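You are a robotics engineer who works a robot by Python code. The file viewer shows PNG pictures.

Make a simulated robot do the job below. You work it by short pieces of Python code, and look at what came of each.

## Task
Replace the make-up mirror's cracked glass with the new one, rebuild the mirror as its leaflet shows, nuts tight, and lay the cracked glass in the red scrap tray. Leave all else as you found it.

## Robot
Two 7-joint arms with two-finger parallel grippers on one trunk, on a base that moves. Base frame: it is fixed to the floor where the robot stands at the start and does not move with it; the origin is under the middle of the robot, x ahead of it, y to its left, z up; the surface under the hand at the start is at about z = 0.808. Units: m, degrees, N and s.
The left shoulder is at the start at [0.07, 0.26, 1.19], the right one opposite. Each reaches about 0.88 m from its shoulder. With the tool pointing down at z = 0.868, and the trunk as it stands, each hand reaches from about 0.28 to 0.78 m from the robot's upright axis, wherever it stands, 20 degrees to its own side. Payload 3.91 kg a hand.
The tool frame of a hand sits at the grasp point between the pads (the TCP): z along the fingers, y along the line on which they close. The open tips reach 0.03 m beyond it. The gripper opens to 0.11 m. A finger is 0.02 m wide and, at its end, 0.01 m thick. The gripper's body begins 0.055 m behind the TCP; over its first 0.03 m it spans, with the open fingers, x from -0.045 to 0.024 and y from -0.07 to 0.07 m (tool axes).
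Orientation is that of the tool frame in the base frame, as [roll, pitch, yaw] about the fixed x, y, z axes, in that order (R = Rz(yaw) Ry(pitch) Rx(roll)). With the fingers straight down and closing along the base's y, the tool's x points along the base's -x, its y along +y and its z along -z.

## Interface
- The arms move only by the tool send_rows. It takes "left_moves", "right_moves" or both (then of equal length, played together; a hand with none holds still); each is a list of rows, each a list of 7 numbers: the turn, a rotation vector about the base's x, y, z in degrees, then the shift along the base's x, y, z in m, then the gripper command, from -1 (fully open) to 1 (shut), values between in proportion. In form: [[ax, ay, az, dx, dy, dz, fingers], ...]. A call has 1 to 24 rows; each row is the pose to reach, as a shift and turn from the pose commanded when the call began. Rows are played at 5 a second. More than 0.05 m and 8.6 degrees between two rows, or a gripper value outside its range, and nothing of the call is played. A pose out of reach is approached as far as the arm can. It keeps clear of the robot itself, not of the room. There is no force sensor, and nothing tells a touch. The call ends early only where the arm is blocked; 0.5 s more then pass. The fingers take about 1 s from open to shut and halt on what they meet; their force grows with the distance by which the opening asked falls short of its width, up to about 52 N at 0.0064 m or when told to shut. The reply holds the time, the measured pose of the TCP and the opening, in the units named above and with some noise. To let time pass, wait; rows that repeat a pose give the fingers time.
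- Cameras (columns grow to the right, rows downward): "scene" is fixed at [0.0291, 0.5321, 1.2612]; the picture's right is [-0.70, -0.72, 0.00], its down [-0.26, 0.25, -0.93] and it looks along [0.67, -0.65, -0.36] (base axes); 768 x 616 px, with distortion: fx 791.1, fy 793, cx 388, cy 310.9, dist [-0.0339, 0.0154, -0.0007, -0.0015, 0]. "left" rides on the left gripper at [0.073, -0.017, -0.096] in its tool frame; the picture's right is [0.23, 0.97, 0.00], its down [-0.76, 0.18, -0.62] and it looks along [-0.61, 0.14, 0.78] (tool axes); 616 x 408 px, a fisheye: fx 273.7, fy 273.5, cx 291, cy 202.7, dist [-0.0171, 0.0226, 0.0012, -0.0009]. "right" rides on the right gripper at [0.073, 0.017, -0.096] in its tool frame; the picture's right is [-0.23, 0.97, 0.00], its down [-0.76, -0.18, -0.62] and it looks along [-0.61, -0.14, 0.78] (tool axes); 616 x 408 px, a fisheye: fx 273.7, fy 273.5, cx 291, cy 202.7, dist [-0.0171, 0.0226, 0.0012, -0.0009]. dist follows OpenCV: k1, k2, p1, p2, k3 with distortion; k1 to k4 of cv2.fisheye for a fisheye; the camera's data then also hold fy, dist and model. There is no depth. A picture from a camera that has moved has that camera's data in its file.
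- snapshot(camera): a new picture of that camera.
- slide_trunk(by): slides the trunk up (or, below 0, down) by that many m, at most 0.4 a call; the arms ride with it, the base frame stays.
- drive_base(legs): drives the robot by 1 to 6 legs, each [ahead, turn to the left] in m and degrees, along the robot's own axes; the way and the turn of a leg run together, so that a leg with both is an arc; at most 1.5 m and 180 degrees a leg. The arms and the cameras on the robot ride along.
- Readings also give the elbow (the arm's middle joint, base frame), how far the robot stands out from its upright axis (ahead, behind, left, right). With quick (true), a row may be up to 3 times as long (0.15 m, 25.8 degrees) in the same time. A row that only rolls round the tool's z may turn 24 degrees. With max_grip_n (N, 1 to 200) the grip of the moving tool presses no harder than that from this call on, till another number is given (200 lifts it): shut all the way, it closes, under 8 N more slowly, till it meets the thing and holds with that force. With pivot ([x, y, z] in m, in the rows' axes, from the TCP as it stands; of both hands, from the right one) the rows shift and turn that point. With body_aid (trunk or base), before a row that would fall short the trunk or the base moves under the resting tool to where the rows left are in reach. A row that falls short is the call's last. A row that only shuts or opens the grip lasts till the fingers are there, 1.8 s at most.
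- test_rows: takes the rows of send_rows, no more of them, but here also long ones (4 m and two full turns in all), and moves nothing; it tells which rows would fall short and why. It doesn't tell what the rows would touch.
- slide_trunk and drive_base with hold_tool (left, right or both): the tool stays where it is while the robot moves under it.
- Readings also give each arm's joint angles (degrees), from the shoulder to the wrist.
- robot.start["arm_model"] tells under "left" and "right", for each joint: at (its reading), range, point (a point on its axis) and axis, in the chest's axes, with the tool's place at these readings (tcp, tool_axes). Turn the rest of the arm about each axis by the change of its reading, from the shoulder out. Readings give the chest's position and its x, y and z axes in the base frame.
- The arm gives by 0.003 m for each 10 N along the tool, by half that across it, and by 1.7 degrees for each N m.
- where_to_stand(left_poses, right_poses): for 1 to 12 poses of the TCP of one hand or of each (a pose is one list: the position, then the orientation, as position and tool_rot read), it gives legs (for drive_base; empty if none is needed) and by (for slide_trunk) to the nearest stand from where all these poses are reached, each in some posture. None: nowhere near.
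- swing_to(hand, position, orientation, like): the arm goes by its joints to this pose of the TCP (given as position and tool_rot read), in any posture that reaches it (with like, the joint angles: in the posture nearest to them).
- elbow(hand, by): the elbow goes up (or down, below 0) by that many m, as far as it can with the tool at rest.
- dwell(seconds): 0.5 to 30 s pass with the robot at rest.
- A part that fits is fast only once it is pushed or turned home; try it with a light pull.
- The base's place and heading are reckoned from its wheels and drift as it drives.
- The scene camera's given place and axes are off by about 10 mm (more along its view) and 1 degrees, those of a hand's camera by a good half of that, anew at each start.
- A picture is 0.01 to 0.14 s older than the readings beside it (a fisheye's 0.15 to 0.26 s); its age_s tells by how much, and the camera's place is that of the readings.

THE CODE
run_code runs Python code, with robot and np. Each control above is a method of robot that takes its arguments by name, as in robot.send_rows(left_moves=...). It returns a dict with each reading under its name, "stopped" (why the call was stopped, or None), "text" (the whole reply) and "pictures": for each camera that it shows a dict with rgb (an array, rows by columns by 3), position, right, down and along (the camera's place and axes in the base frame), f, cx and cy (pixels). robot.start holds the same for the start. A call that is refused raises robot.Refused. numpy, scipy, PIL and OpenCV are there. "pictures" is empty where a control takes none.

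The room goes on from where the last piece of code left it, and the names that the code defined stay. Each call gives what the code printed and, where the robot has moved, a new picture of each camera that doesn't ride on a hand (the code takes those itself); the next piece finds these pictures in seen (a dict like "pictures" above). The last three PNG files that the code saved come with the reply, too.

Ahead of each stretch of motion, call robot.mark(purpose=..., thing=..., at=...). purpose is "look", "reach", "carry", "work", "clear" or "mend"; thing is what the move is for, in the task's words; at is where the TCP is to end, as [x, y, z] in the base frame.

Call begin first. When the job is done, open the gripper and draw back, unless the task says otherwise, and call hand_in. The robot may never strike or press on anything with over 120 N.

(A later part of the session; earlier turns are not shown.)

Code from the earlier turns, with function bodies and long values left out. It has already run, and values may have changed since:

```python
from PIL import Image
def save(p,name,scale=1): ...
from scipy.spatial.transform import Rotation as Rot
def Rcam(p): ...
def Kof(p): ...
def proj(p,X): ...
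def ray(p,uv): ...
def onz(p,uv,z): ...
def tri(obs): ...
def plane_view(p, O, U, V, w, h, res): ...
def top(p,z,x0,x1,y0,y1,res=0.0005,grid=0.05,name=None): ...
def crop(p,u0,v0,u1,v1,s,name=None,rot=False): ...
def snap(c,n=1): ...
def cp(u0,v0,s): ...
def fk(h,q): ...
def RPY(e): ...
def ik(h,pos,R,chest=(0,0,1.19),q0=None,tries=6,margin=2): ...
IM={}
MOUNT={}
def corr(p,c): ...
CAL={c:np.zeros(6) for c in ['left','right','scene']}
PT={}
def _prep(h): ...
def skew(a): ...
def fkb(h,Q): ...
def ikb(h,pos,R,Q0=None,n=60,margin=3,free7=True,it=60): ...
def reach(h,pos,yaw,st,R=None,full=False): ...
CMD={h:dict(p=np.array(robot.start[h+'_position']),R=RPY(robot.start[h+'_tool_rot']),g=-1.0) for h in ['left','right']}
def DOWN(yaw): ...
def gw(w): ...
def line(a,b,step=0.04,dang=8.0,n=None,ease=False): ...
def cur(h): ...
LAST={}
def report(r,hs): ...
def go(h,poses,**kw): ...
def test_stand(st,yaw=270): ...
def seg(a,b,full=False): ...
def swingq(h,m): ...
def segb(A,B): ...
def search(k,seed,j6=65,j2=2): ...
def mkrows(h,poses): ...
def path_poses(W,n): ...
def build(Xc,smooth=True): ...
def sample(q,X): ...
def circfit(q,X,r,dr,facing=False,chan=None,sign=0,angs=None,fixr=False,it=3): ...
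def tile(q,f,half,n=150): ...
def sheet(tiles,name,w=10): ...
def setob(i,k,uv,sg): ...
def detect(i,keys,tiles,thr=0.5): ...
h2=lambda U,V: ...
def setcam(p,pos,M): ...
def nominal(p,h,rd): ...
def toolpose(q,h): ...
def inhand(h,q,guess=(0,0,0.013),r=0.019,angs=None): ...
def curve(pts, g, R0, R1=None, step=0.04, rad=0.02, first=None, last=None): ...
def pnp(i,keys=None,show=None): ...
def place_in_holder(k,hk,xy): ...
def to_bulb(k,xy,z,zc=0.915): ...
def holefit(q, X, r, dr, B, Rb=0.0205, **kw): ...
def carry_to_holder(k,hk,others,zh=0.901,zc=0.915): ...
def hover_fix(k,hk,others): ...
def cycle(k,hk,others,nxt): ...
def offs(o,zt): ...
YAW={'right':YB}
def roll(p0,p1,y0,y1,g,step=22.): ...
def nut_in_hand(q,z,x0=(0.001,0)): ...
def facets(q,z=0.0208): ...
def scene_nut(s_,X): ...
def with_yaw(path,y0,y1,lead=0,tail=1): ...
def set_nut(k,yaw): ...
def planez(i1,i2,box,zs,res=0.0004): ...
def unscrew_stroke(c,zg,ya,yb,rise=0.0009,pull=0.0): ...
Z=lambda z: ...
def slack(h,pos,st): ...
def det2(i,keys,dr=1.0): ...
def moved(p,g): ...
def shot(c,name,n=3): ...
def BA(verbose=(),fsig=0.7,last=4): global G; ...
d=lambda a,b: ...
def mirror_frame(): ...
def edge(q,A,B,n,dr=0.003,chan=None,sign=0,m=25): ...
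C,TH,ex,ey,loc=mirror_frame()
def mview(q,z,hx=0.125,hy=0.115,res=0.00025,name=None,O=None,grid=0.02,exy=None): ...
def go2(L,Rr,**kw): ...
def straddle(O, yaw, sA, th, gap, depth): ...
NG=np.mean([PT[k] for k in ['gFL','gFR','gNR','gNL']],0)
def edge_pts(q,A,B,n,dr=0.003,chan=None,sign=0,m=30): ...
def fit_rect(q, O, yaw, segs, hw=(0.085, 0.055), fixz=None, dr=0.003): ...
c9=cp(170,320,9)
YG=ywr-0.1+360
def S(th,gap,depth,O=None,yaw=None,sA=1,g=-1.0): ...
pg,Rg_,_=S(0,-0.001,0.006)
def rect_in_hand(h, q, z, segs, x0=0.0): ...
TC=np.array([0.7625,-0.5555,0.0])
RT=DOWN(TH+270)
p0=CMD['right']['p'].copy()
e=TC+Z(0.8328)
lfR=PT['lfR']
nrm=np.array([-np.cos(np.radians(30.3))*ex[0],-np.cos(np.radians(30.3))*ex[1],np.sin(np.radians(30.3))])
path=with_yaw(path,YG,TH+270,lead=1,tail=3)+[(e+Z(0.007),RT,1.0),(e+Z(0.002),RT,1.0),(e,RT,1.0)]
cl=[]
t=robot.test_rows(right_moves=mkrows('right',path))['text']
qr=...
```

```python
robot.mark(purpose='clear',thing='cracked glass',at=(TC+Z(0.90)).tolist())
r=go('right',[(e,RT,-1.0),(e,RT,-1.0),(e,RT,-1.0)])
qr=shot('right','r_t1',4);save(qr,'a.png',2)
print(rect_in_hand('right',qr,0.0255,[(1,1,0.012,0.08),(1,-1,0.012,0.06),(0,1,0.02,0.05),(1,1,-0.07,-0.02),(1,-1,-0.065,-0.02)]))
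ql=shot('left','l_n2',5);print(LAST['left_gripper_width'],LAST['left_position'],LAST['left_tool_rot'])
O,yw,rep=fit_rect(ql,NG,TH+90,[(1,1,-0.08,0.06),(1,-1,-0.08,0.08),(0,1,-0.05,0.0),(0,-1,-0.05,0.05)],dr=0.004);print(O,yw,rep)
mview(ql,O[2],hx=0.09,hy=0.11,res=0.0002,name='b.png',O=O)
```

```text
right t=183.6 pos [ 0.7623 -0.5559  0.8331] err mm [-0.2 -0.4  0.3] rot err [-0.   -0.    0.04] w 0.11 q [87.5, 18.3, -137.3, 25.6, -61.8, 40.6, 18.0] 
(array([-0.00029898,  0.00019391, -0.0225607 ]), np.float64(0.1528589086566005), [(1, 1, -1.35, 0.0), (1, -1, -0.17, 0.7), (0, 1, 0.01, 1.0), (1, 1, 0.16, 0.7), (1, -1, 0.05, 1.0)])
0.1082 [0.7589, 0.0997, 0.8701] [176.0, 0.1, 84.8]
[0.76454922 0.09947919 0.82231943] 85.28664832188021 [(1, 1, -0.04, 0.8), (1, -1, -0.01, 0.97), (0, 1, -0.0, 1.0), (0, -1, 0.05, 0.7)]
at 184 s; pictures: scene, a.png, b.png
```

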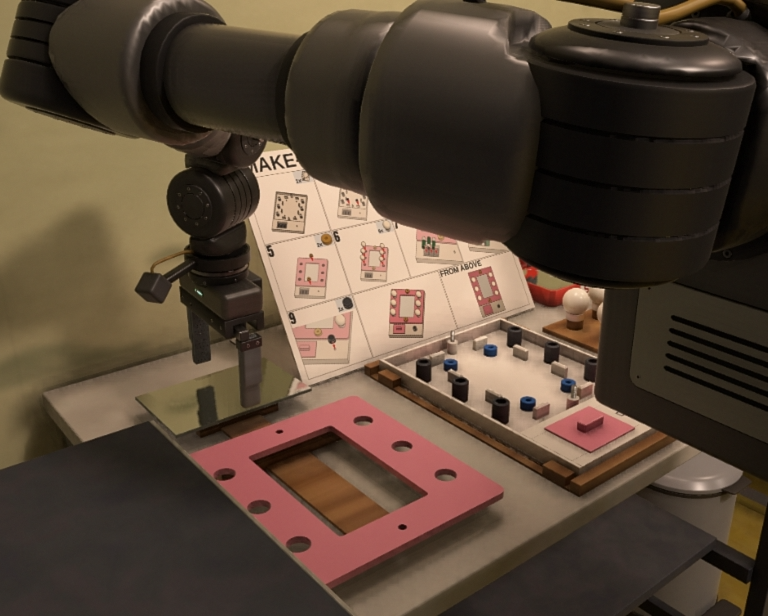

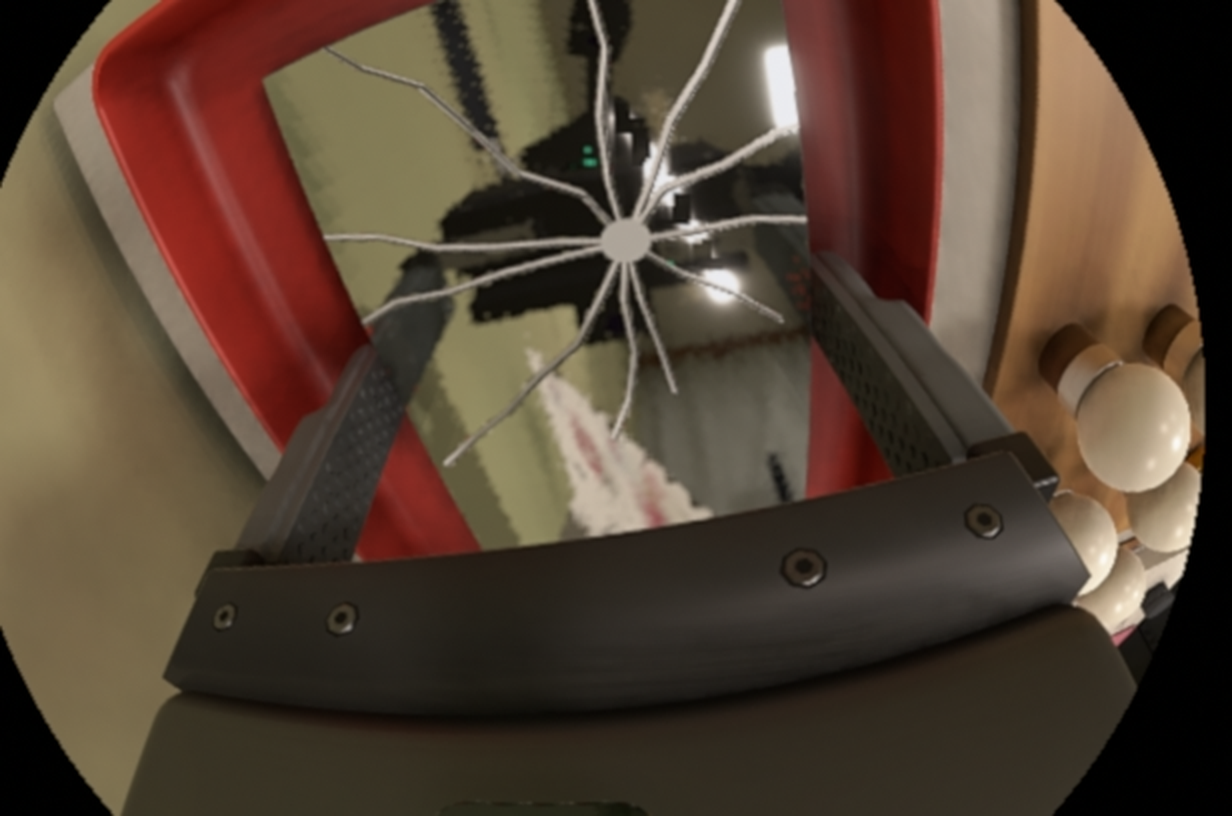

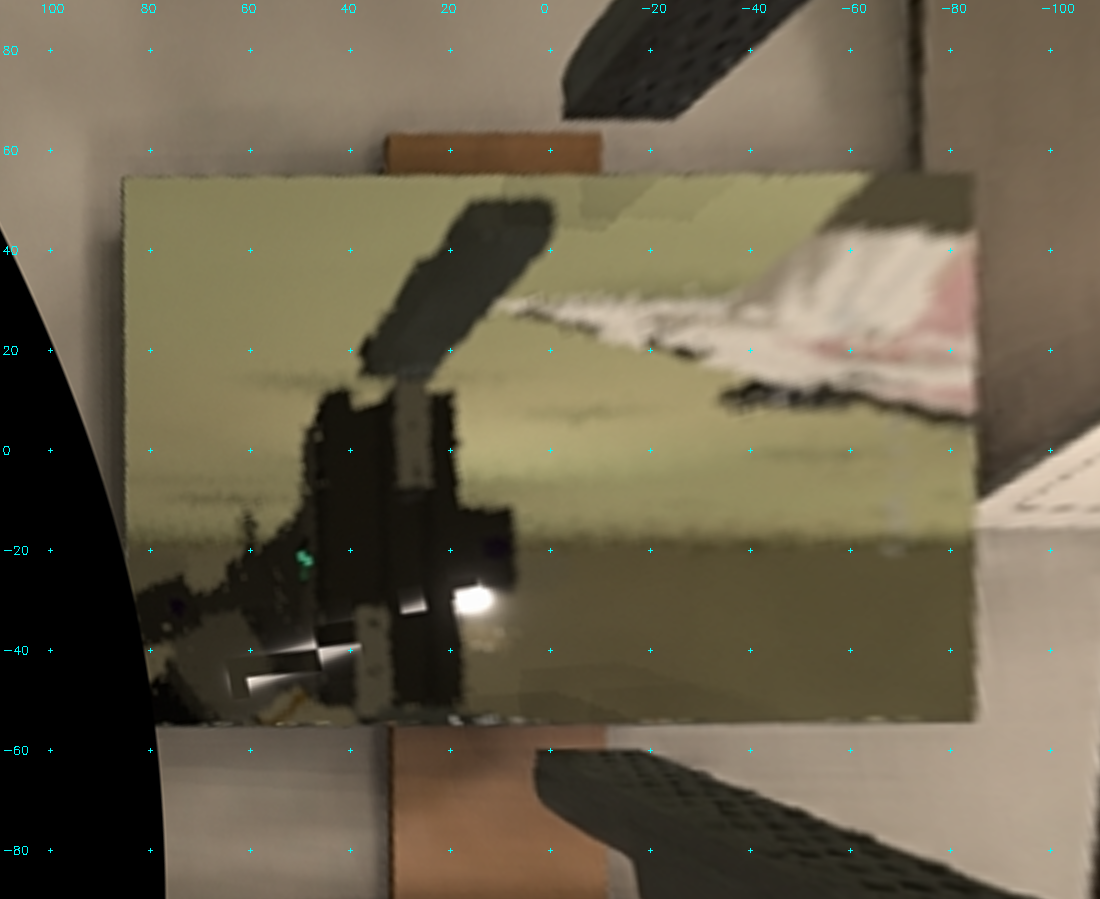

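```python
T,R=toolpose(ql,'left');GOl=O-T+CMD['left']['p'];ywl=yw;print(GOl,ywl,T)
Ot=e-Z(0.0226);yt=TH+270
path=[S(2.5,0,0.0074,Ot,yt),S(5,0.0005,0.0074,Ot,yt),S(5,0.0025,0.0070,Ot,yt),S(4,0.003,-0.004,Ot,yt),S(2,0.002,-0.022,Ot,yt),S(0,0.0,-0.038,Ot,yt),S(0,0.0,-0.042,Ot,yt)]
print(robot.test_rows(right_moves=mkrows('right',path))['text'])
r=go('right',path);qr=shot('right','r_t2',4);save(qr,'a.png',2)
print(fit_rect(qr,TC+Z(0.806),yt,[(1,1,-0.02,0.08),(1,-1,-0.02,0.06),(0,1,0.02,0.05),(0,-1,-0.05,0.05)],dr=0.005))
```

```text
[0.76511004 0.09804394 0.82260632] 85.28664832188021 [0.7594105  0.10008595 0.8699433 ]
every row is in reach
right t=185.5 pos [ 0.7627 -0.5547  0.8818] err mm [ 0.2  0.8 -0.4] rot err [-0.01 -0.1  -0.06] w 0.11 q [92.5, 20.0, -131.6, 28.3, -70.1, 36.3, 13.0] 
(array([ 0.76353891, -0.55812834,  0.80725394]), np.float64(260.85452890099225), [(1, 1, -0.64, 0.17), (1, -1, 0.09, 0.37), (0, 1, 0.03, 0.43), (0, -1, 0.14, 0.47)])
at 186 s; pictures: scene, a.png
```

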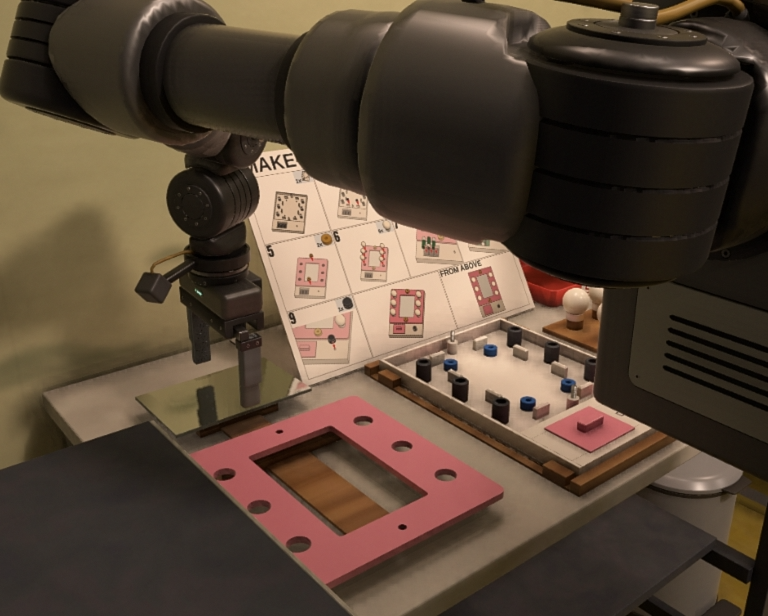

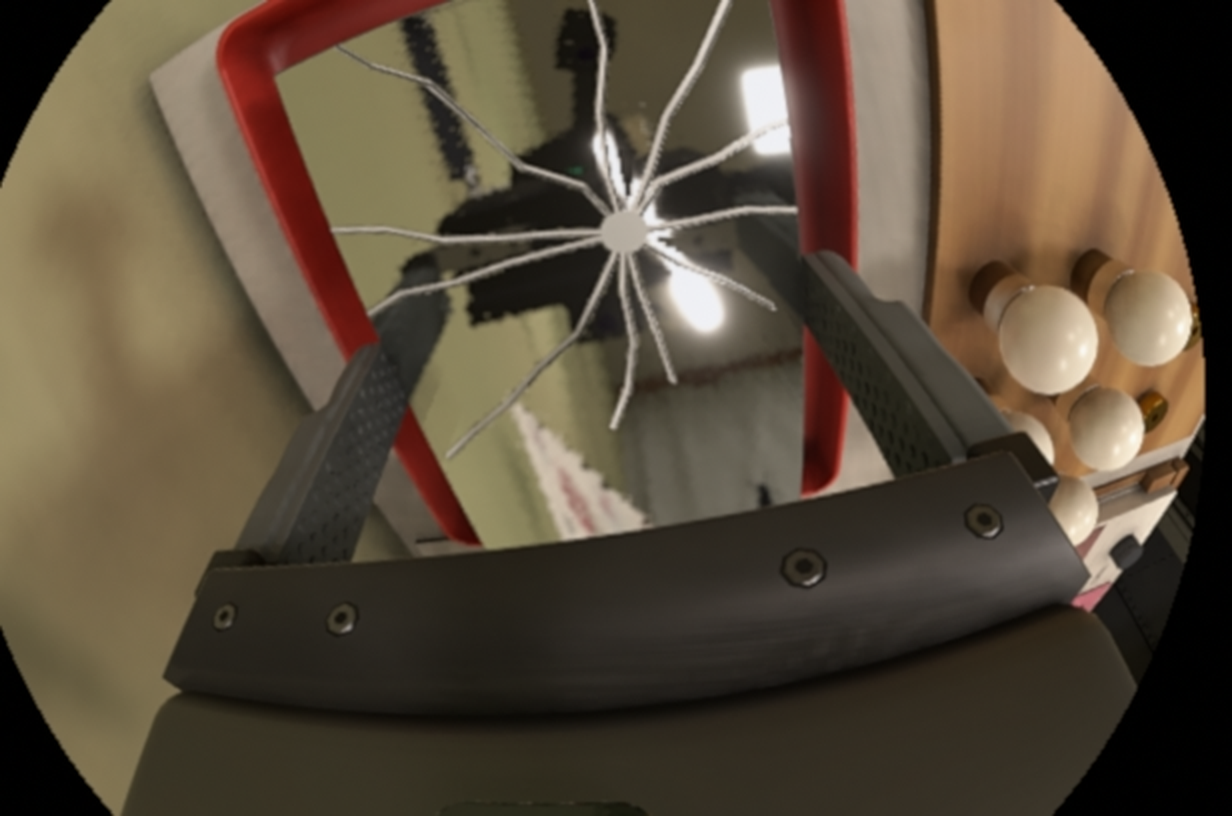

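```python
robot.mark(purpose='mend',thing='cracked glass',at=(e+Z(0.001)).tolist())
r=go('right',[(e+Z(z),RT,-1.0) for z in (0.028,0.012,0.004,0.001,0.001)])
SEGH=[(1,1,0.012,0.08),(1,-1,0.012,0.06),(0,1,0.02,0.05),(1,1,-0.07,-0.02),(1,-1,-0.065,-0.02)]
qr=shot('right','r_t3',2);save(qr,'a.png',2)
for i in ['r_t2','r_t3']: print(i,rect_in_hand('right',IM[i]['q'],0.028,SEGH))
```

```text
right t=186.8 pos [ 0.7624 -0.557   0.8374] err mm [-0.1 -1.5  3.6] rot err [0.01 0.1  0.04] w 0.1099 q [87.0, 17.5, -137.2, 23.0, -63.5, 41.6, 15.9] 
r_t2 (array([ 0.00018459,  0.00011949, -0.02881549]), np.float64(0.647496280074442), [(1, 1, -0.73, 0.37), (1, -1, -0.13, 0.83), (0, 1, 0.0, 1.0), (1, 1, 1.78, 0.0), (1, -1, 0.09, 0.83)])
r_t3 (array([-0.00036662,  0.00011131, -0.03263673]), np.float64(-0.24387497517601395), [(1, 1, -0.03, 1.0), (1, -1, -0.11, 0.73), (0, 1, 0.0, 1.0), (1, 1, 0.02, 1.0), (1, -1, 0.03, 1.0)])
at 187 s; pictures: scene, a.png
```

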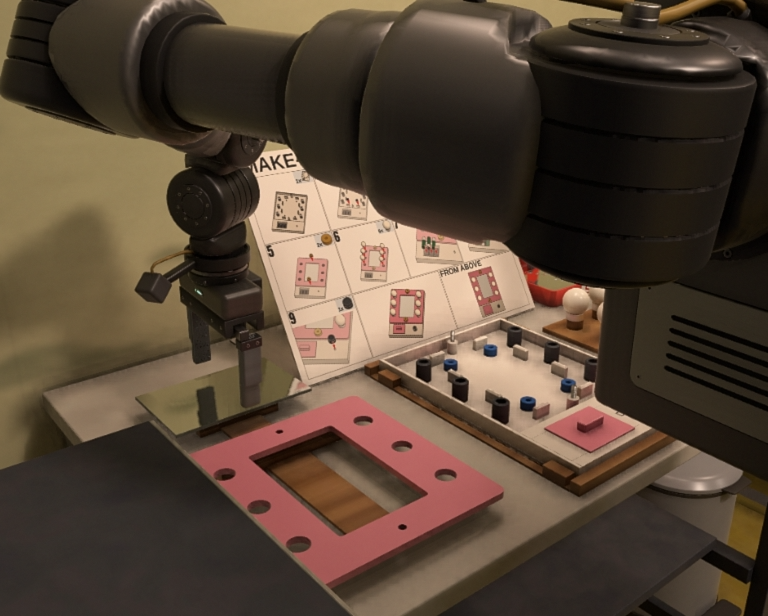

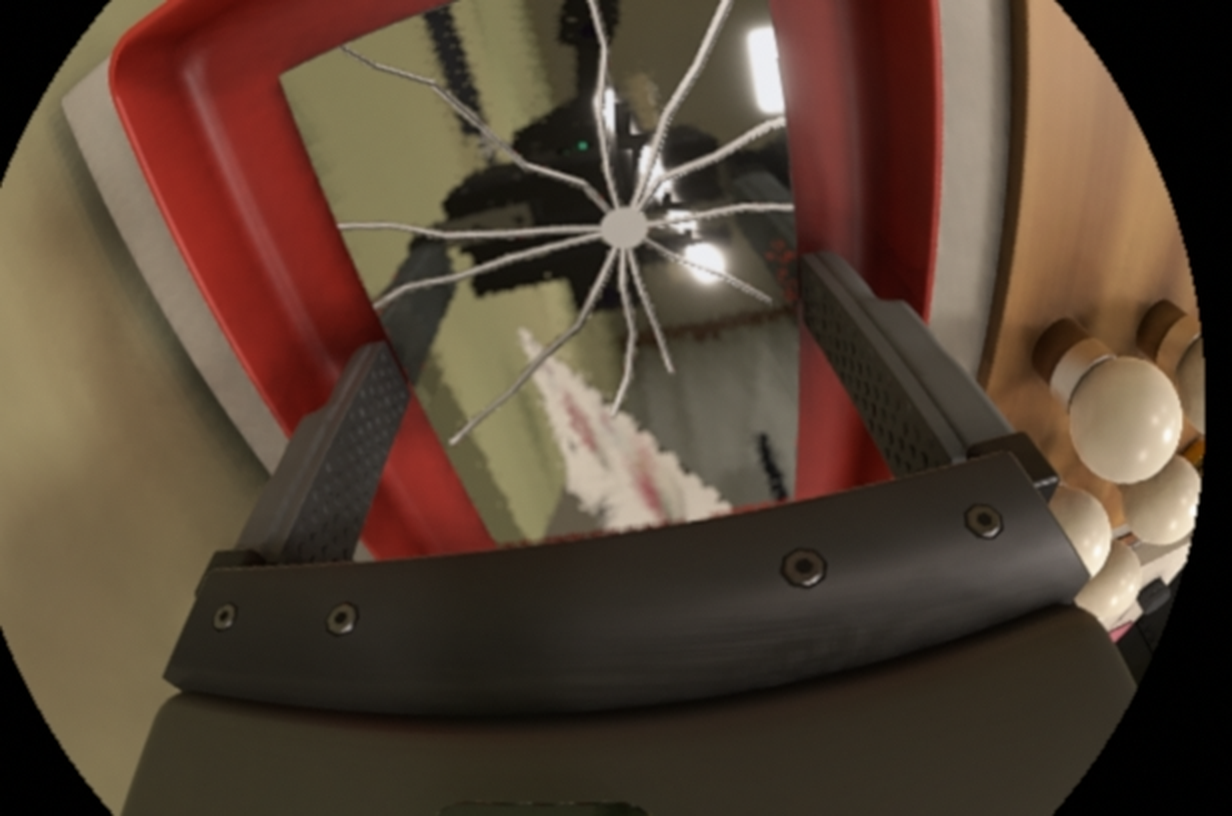

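```python
robot.mark(purpose='clear',thing='cracked glass',at=(e+Z(0.04)).tolist())
r=go('right',[(e+Z(z),RT,-1.0) for z in (0.008,0.02,0.03,0.033)])
qr=shot('right','r_t4',3);save(qr,'a.png',2)
print(fit_rect(qr,TC+Z(0.805),yt,[(1,1,0.0,0.08),(1,-1,0.0,0.06),(0,1,0.02,0.05),(0,-1,-0.05,0.05)],dr=0.004))
```

```text
right t=187.9 pos [ 0.7616 -0.5548  0.8651] err mm [-0.9  0.7 -0.7] rot err [-0.   -0.    0.04] w 0.11 q [90.5, 19.1, -133.1, 26.3, -68.1, 37.8, 13.6] 
(array([ 0.76159186, -0.55493284,  0.80544734]), np.float64(264.817992761544), [(1, 1, -0.02, 0.9), (1, -1, -0.05, 0.73), (0, 1, 0.01, 0.97), (0, -1, 0.01, 0.97)])
at 188 s; pictures: scene, a.png
```

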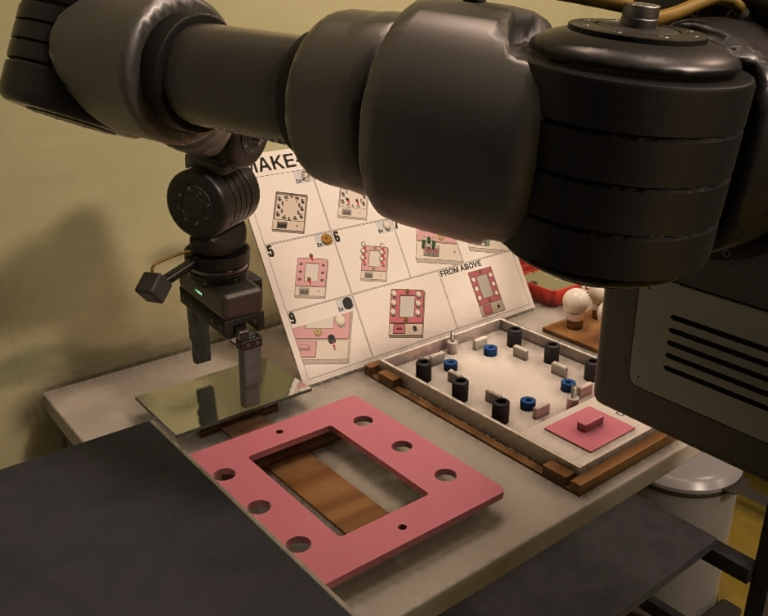

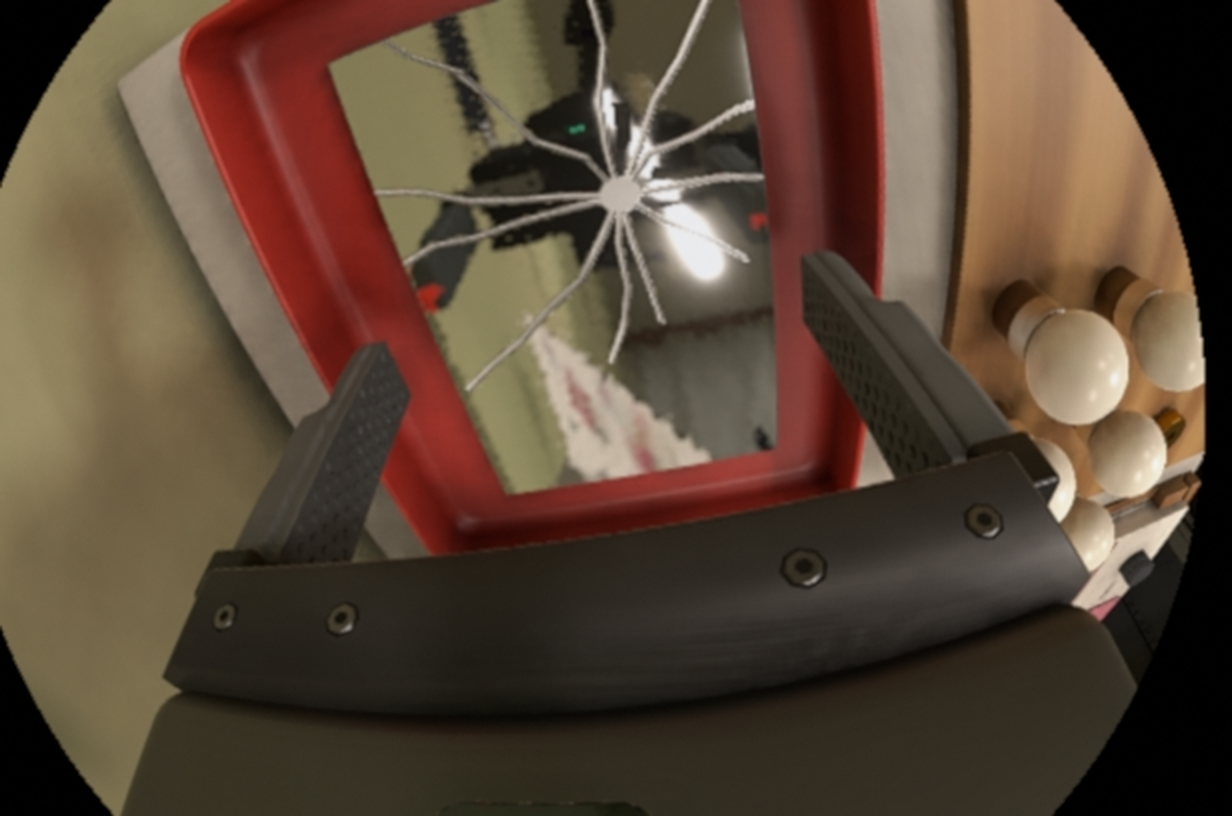

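```python
print('rail front',onz(IM['scene5']['q'],[c9(275,1055),c9(972,810)],0.7975).round(3),'glass near edge x',(GOl-0.055*ex).round(3))
YN=85.4
def SL(th,gap,depth,g=-1.0,O=None,yaw=None): return S(th,gap,depth,GOl if O is None else O,YN if yaw is None else yaw,-1,g)
path=[SL(6,0.003,-0.012,gw(0.098)),SL(8,0.003,-0.007,-1.0),SL(8,0.003,-0.001),SL(8,0.0025,0.006),SL(8,0.002,0.011),SL(8,-0.0005,0.011),SL(8,-0.003,0.011),SL(8,-0.003,0.011)]
print(robot.test_rows(left_moves=mkrows('left',path))['text'])
robot.mark(purpose='reach',thing='new glass',at=(GOl+Z(0.019)).tolist())
r=go('left',path)
SEGL=[(1,1,0.015,0.06),(1,-1,0.015,0.08),(0,1,-0.05,-0.015),(1,1,-0.06,-0.03),(1,-1,-0.06,-0.03)]
ql=shot('left','l_n3',5);save(ql,'a.png',2)
O,yw,rep=fit_rect(ql,O+0.002*ex,ywl,SEGL);print(O,yw,rep)
T,R=toolpose(ql,'left');print('tips from centre',[((T+R@[0,s_*0.055,0.03]-O)@RPY([0,0,yw])).round(4) for s_ in (-1,1)],Rot.from_matrix(R).as_euler('xyz',degrees=True))
Image.fromarray(np.hstack([crop(ql,165,115,235,195,10),crop(ql,360,150,430,230,10)])).save('b.png');crop(snap('scene',4),170,320,330,450,9,'c.png')
```

```text
rail front [[0.736 0.15  0.798]
 [0.727 0.052 0.798]] glass near edge x [0.71  0.103 0.823]
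every row is in reach
left t=189.6 pos [0.7617 0.0998 0.8481] err mm [-1.7  1.6 -0.9] rot err [-0.2   0.02 -0.2 ] w 0.1096 q [94.6, 23.5, -115.3, 83.3, -63.3, -0.1, 61.7] 
[0.76625019 0.09907797 0.82167384] 85.24944029742163 [(1, 1, -0.56, 0.37), (1, -1, -0.08, 0.93), (0, 1, 0.0, 0.97), (1, 1, 0.05, 1.0), (1, -1, 0.16, 0.63)]
tips from centre [array([ 0.0005,  0.0544, -0.0111]), array([ 0.0004, -0.0545,  0.0042])] [1.72021106e+02 1.28074703e-01 8.51898098e+01]
at 190 s; pictures: scene, a.png, b.png, c.png
```

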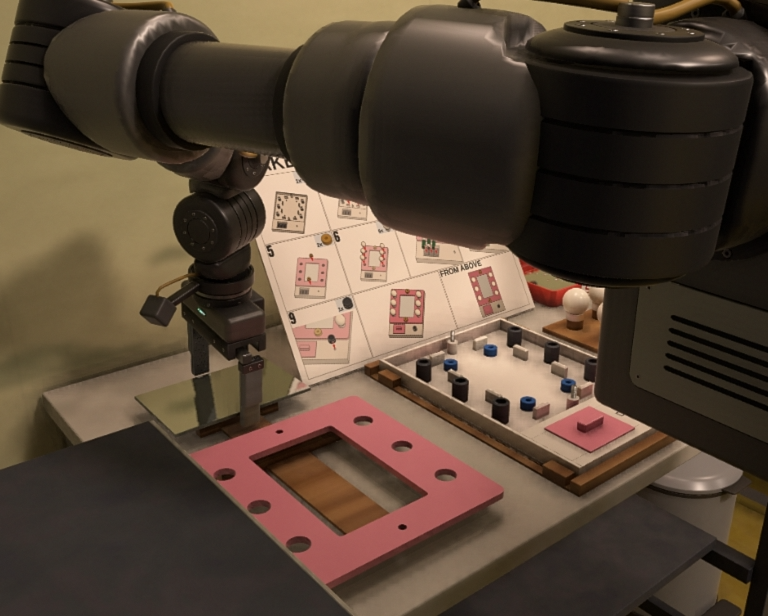

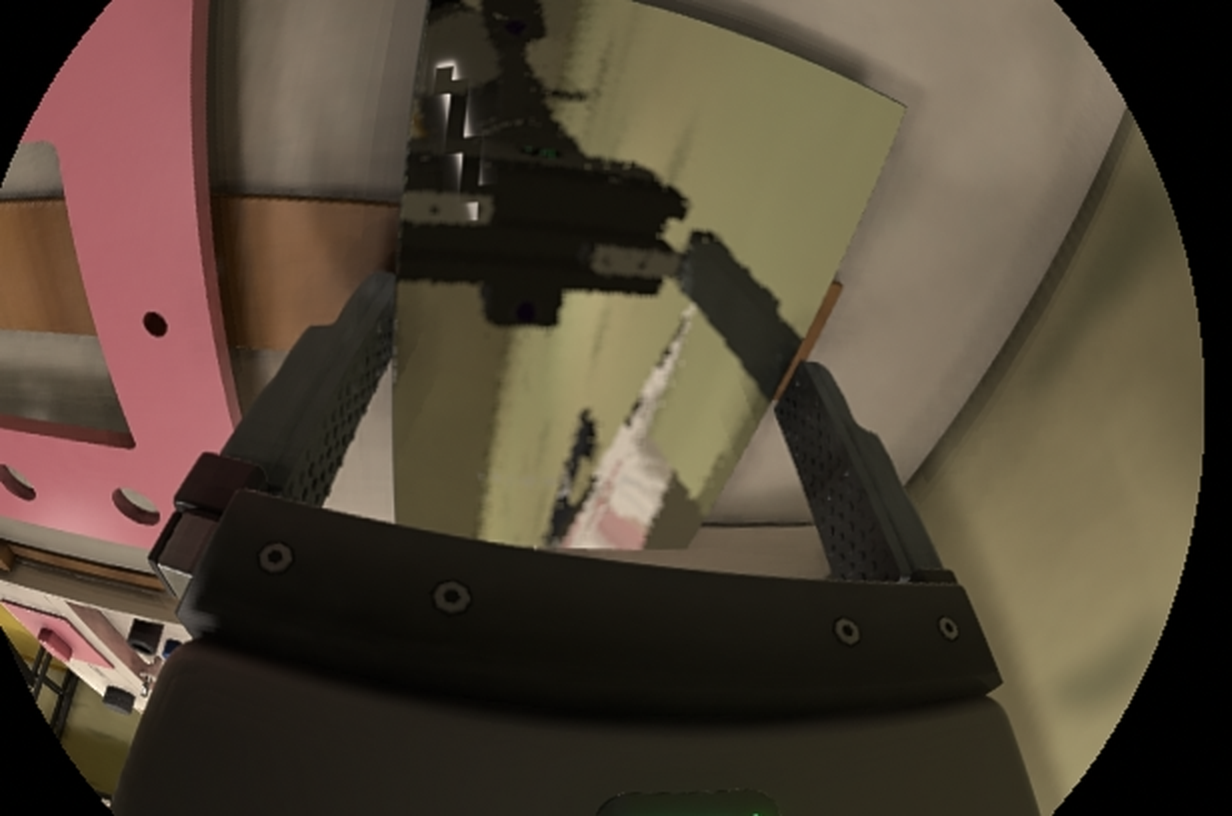

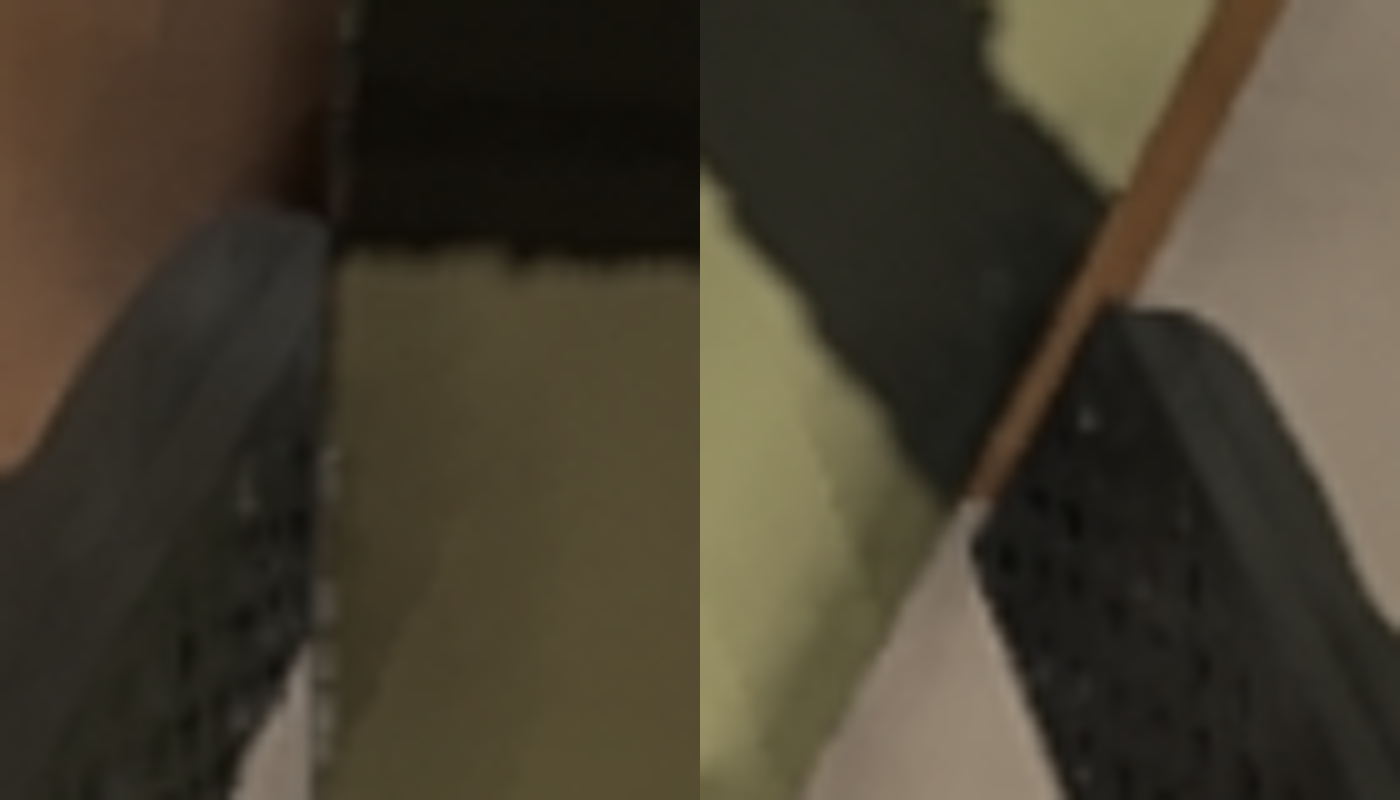

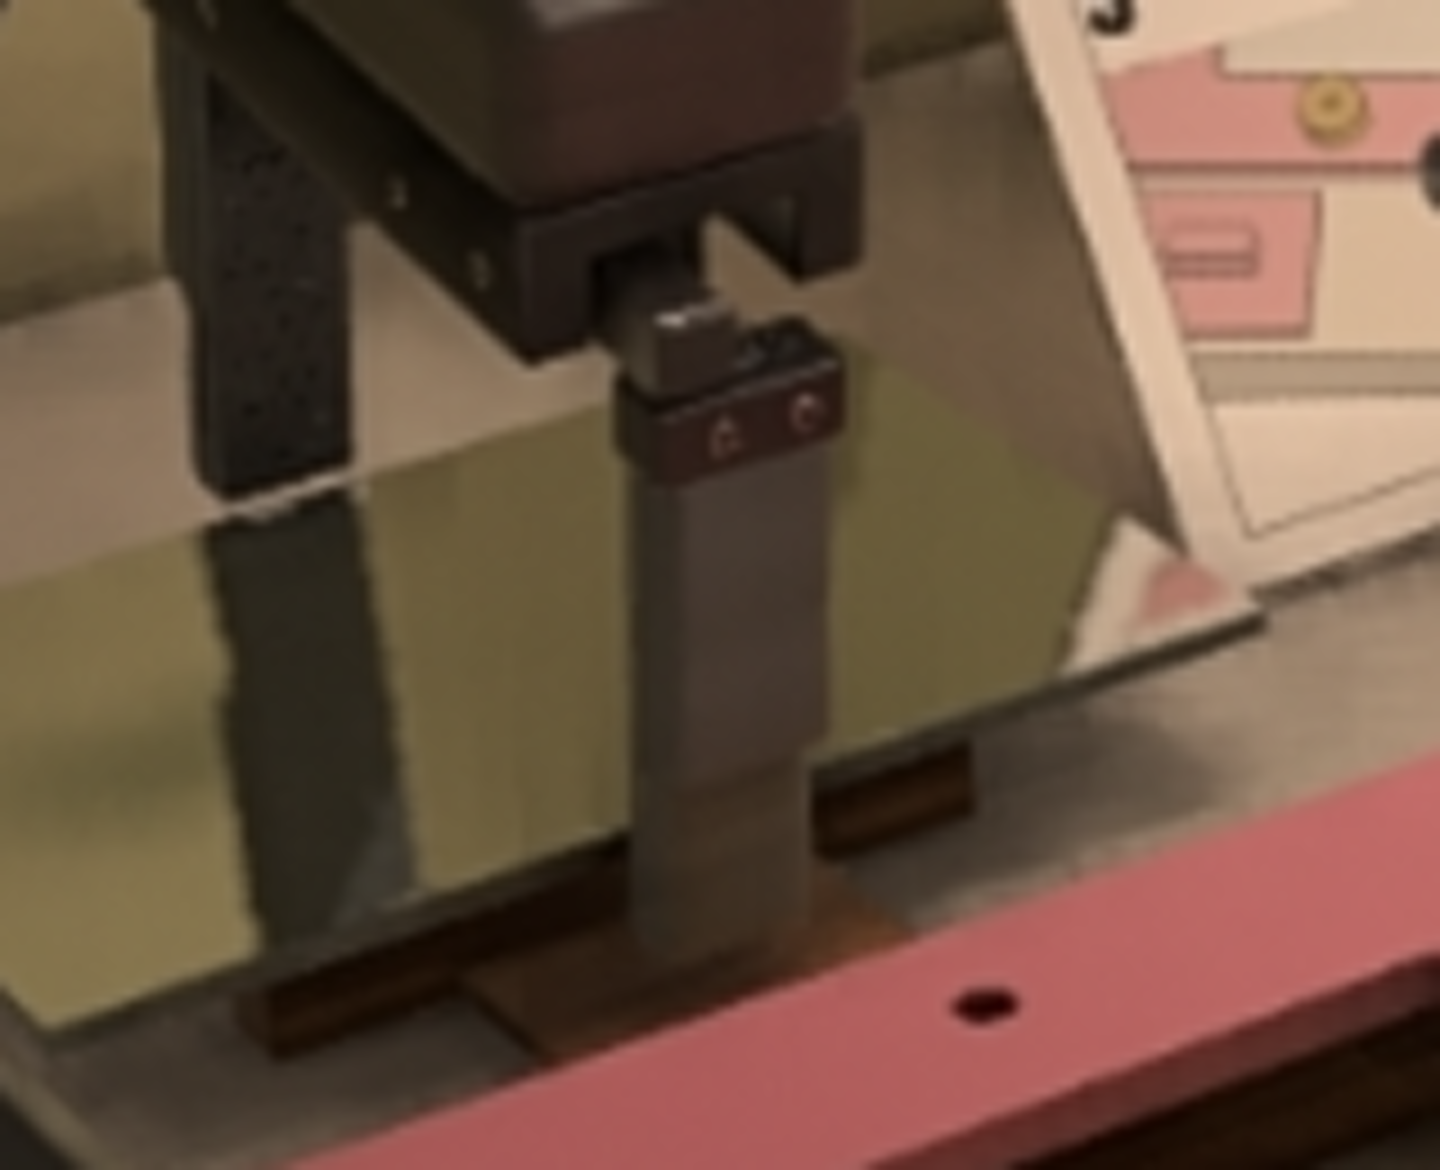

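```python
q=shot('left','l_now',3);save(q,'a.png',2)
s=snap('scene',3);save(s,'b.png',1.5)
print({k:LAST[k] for k in LAST if k not in('text','pictures')})
```

```text
(pts, g, R0, R1=None, step=0.04, rad=0.02, first=None, last=None)
{'stopped': None, 'time_s': 189.6, 'left_position': [0.7617, 0.0998, 0.8481], 'left_tool_rot': [172.0, 0.2, 85.2], 'left_gripper_width': 0.1096, 'left_joint angles': [94.6, 23.5, -115.3, 83.3, -63.3, -0.1, 61.7], 'left_elbow': [0.5994, 0.283, 1.2009], 'right_position': [0.7617, -0.5547, 0.8651], 'right_tool_rot': [180.0, 0.0, -95.0], 'right_gripper_width': 0.11, 'right_joint angles': [90.5, 19.1, -133.2, 26.3, -68.1, 37.9, 13.6], 'right_elbow': [0.5292, -0.4622, 1.1642], "left joints allow a turn about the tool's z of": [240.0, -120.0], 'trunk travel left (down, up)': [-0.693, 0.247], 'robot x, y, heading': [0.1355, -0.056, -5.8], 'stands out': [0.745, 0.284, 0.466, 0.531], 'chest position': [0.136, -0.057, 1.1829], 'chest axes': [[0.9944, -0.1052, -0.0001], [0.1052, 0.9944, 0.0], [0.0001, -0.0001, 1.0]], "right joints allow a turn about the tool's z of": [160.0, -200.0]}
at 190 s; pictures: a.png, b.png
```

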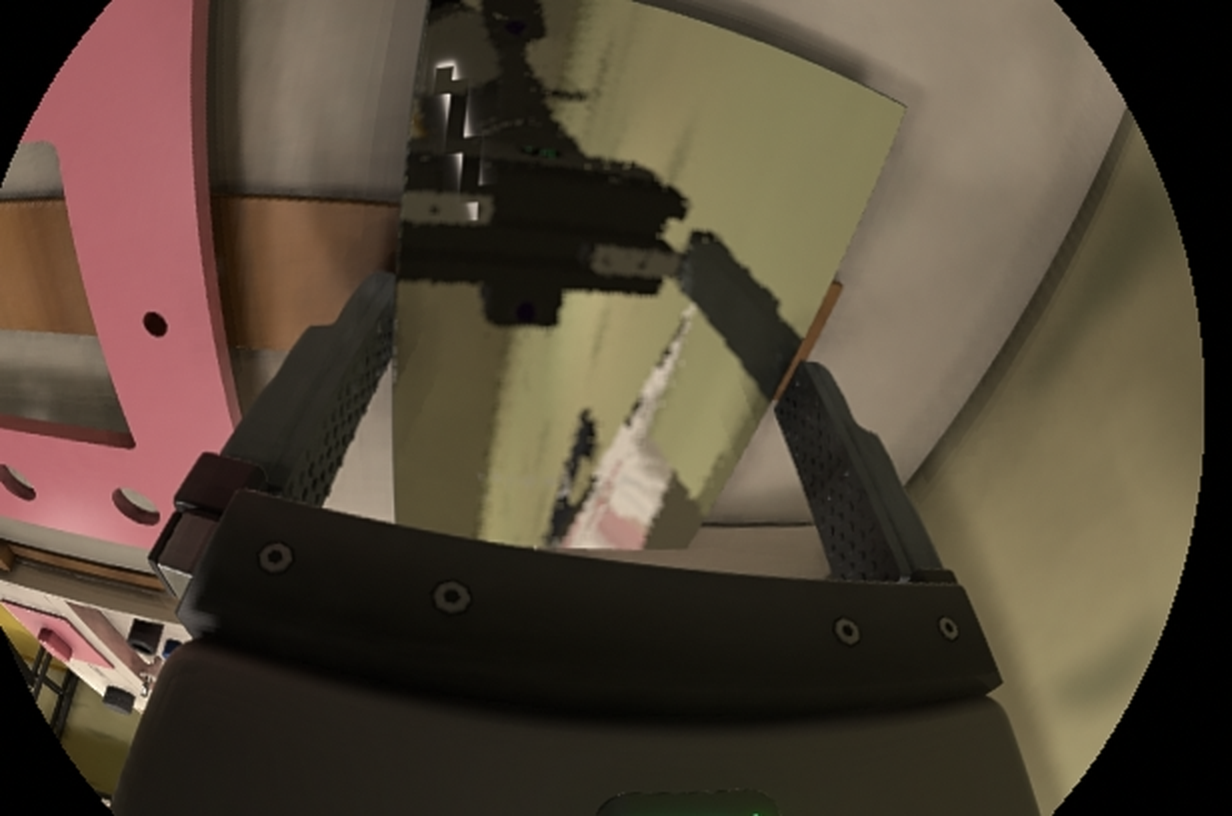

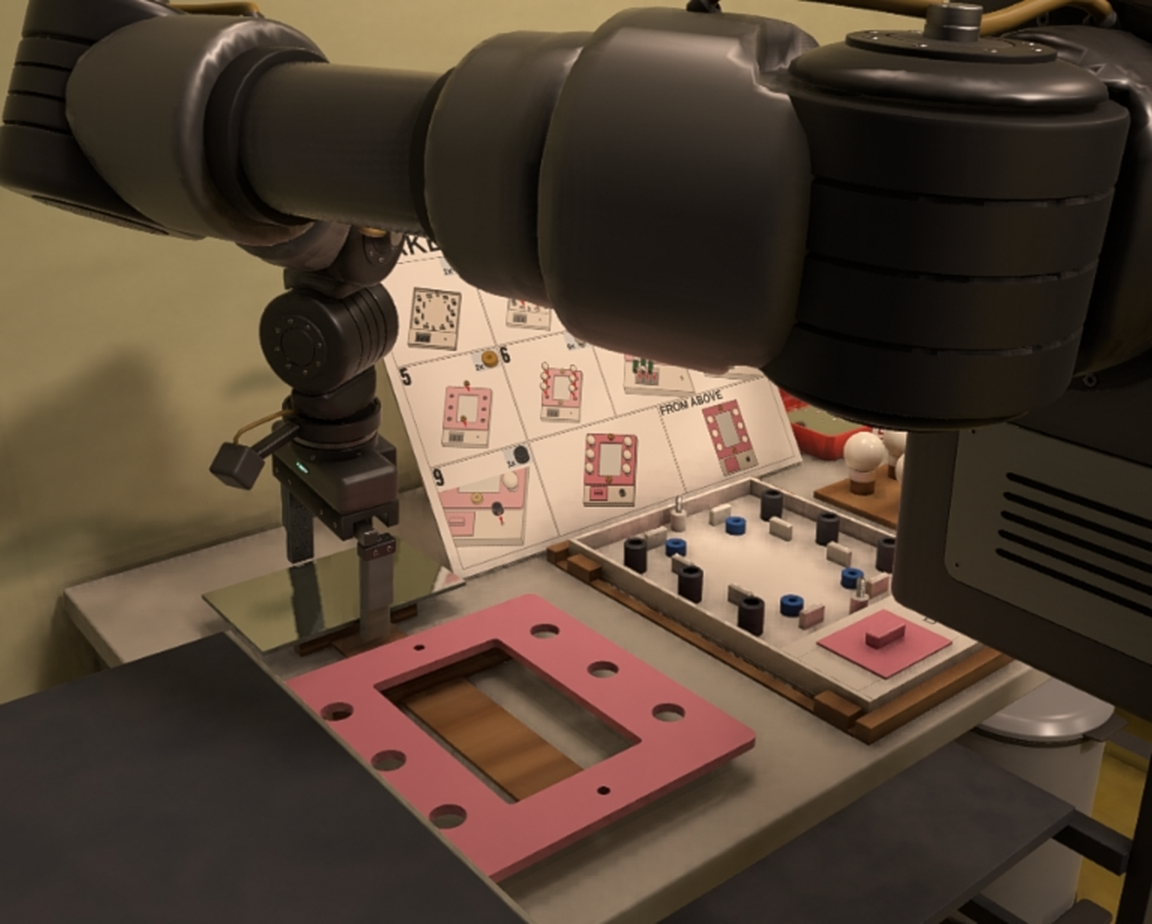

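```python
q=shot('left','l_now',8)
crop(q,360,130,450,230,10,'a.png');crop(q,160,110,240,210,10,'b.png')
O,yw,rep=fit_rect(q,O,yw,SEGL);print(O,yw,rep)
T,R=toolpose(q,'left');print(T,R)
Rg=RPY([0,0,yw])
for nm,y,z in[('A tip',-0.0548,0.03),('B tip',0.0548,0.03)]:
    for x in(-0.01,0.01):
        X=T+R@np.array([x,y,z]);print(nm,x,((X-O)@Rg*1000).round(2),proj(q,X).round(1))
```

```text
[0.76624941 0.09907149 0.82169657] 85.26735390783189 [(1, 1, -0.6, 0.4), (1, -1, -0.11, 0.93), (0, 1, -0.0, 0.97), (1, 1, 0.06, 1.0), (1, -1, 0.16, 0.63)]
[0.76222004 0.09993575 0.8479551 ] [[ 0.08385486  0.98685734  0.13813379]
 [ 0.99647547 -0.0827341  -0.01384567]
 [-0.00223532  0.13880796 -0.99031679]]
A tip -0.01 [ -9.49  54.21 -11.04] [[200.1 170.1]]
A tip 0.01 [ 10.51  54.18 -11.08] [[201.7 137.7]]
B tip -0.01 [ -9.6  -54.33   4.18] [[386.3 205.8]]
B tip 0.01 [ 10.4  -54.36   4.13] [[400.5 179.1]]
at 190 s; pictures: a.png, b.png
```

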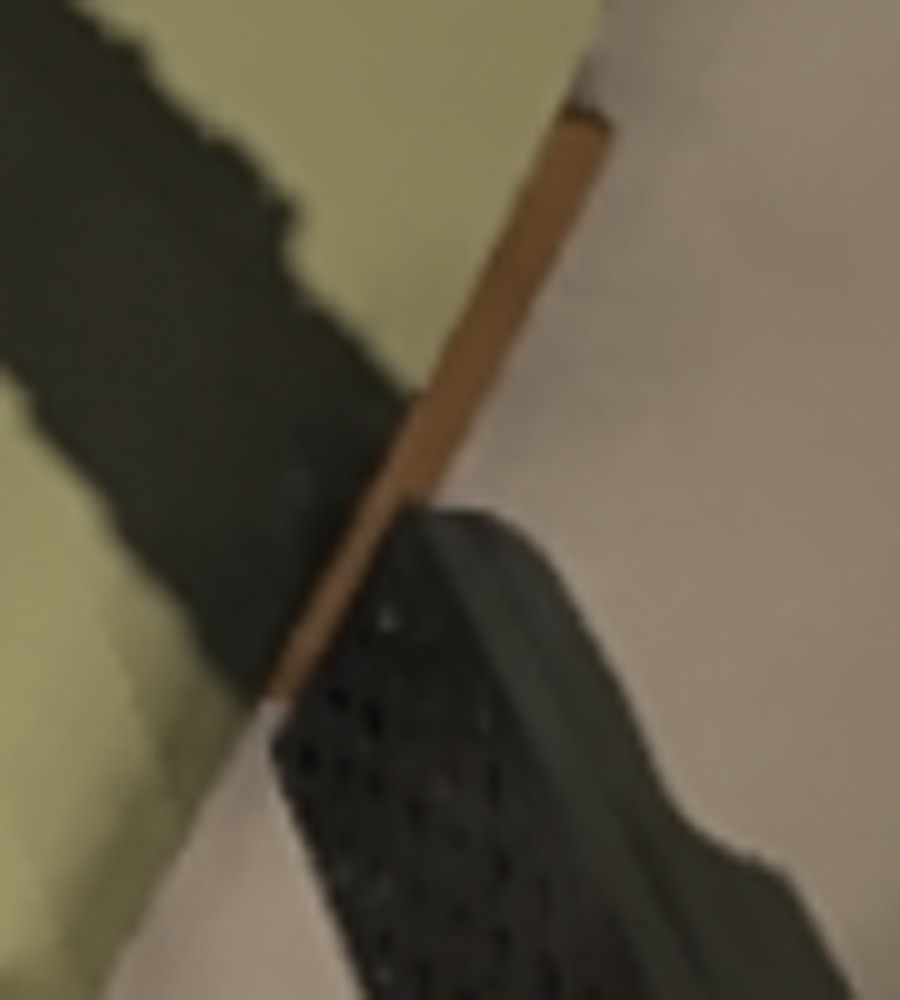

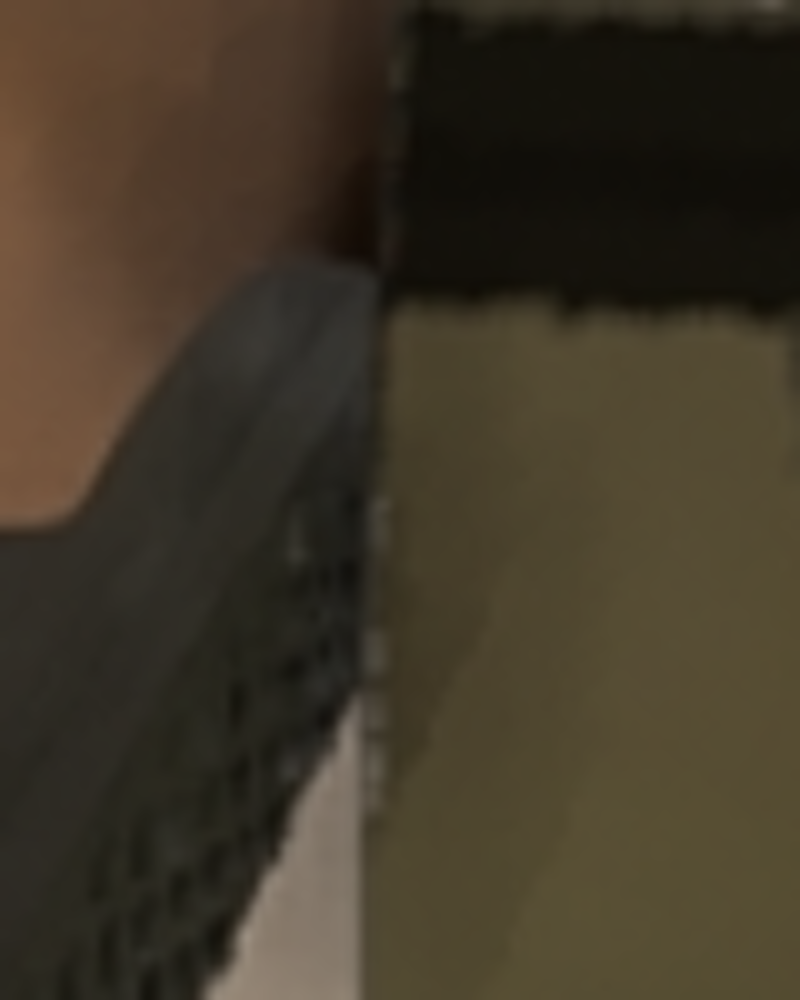

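```python
def SG(th,g0,d,g=-1.0,**kw): return SL(th,g0-(d-0.003)*np.tan(np.radians(th)),d,g,**kw)
rows=[SG(8.5,-0.0027,0.013),SG(7.3,-0.0032,0.013),SG(6.2,-0.0034,0.013),SG(5.2,-0.0034,0.013),SG(4.2,-0.0034,0.013),SG(4.0,-0.0034,0.013)]
robot.mark(purpose='reach',thing='new glass',at=SG(0,-0.0034,0.013)[0].tolist())
r=go('left',rows)
def lstate(name,segs=SEGL):
    global O,yw
    q=shot('left',name,5)
    O,yw,rep=fit_rect(q,O,yw,segs);print(O.round(4),round(yw,2),rep)
    T,R=toolpose(q,'left');Rg=RPY([0,0,yw]);w=LAST['left_gripper_width']/2
    for nm,y in[('A tip',-w),('B tip',w)]:
        X=T+R@np.array([0,y,0.03]);print(nm,((X-O)@Rg*1000).round(2))
    return q
q=lstate('l_n2');save(q,'a.png',2);crop(q,360,130,450,230,8,'b.png')
```

```text
left t=190.9 pos [0.7659 0.0977 0.845 ] err mm [-1.1 -0.2  1.6] rot err [-0.12 -0.19 -0.2 ] w 0.11 q [94.0, 21.6, -115.6, 78.1, -64.6, 4.8, 58.9] 
[0.7674 0.0977 0.8217] 85.25 [(1, 1, -0.03, 0.63), (1, -1, -0.05, 0.93), (0, 1, 0.01, 1.0), (1, 1, 0.02, 1.0), (1, -1, 0.06, 0.7)]
A tip [  0.26  54.32 -10.88]
B tip [  0.16 -55.38  -2.75]
at 191 s; pictures: scene, a.png, b.png
```

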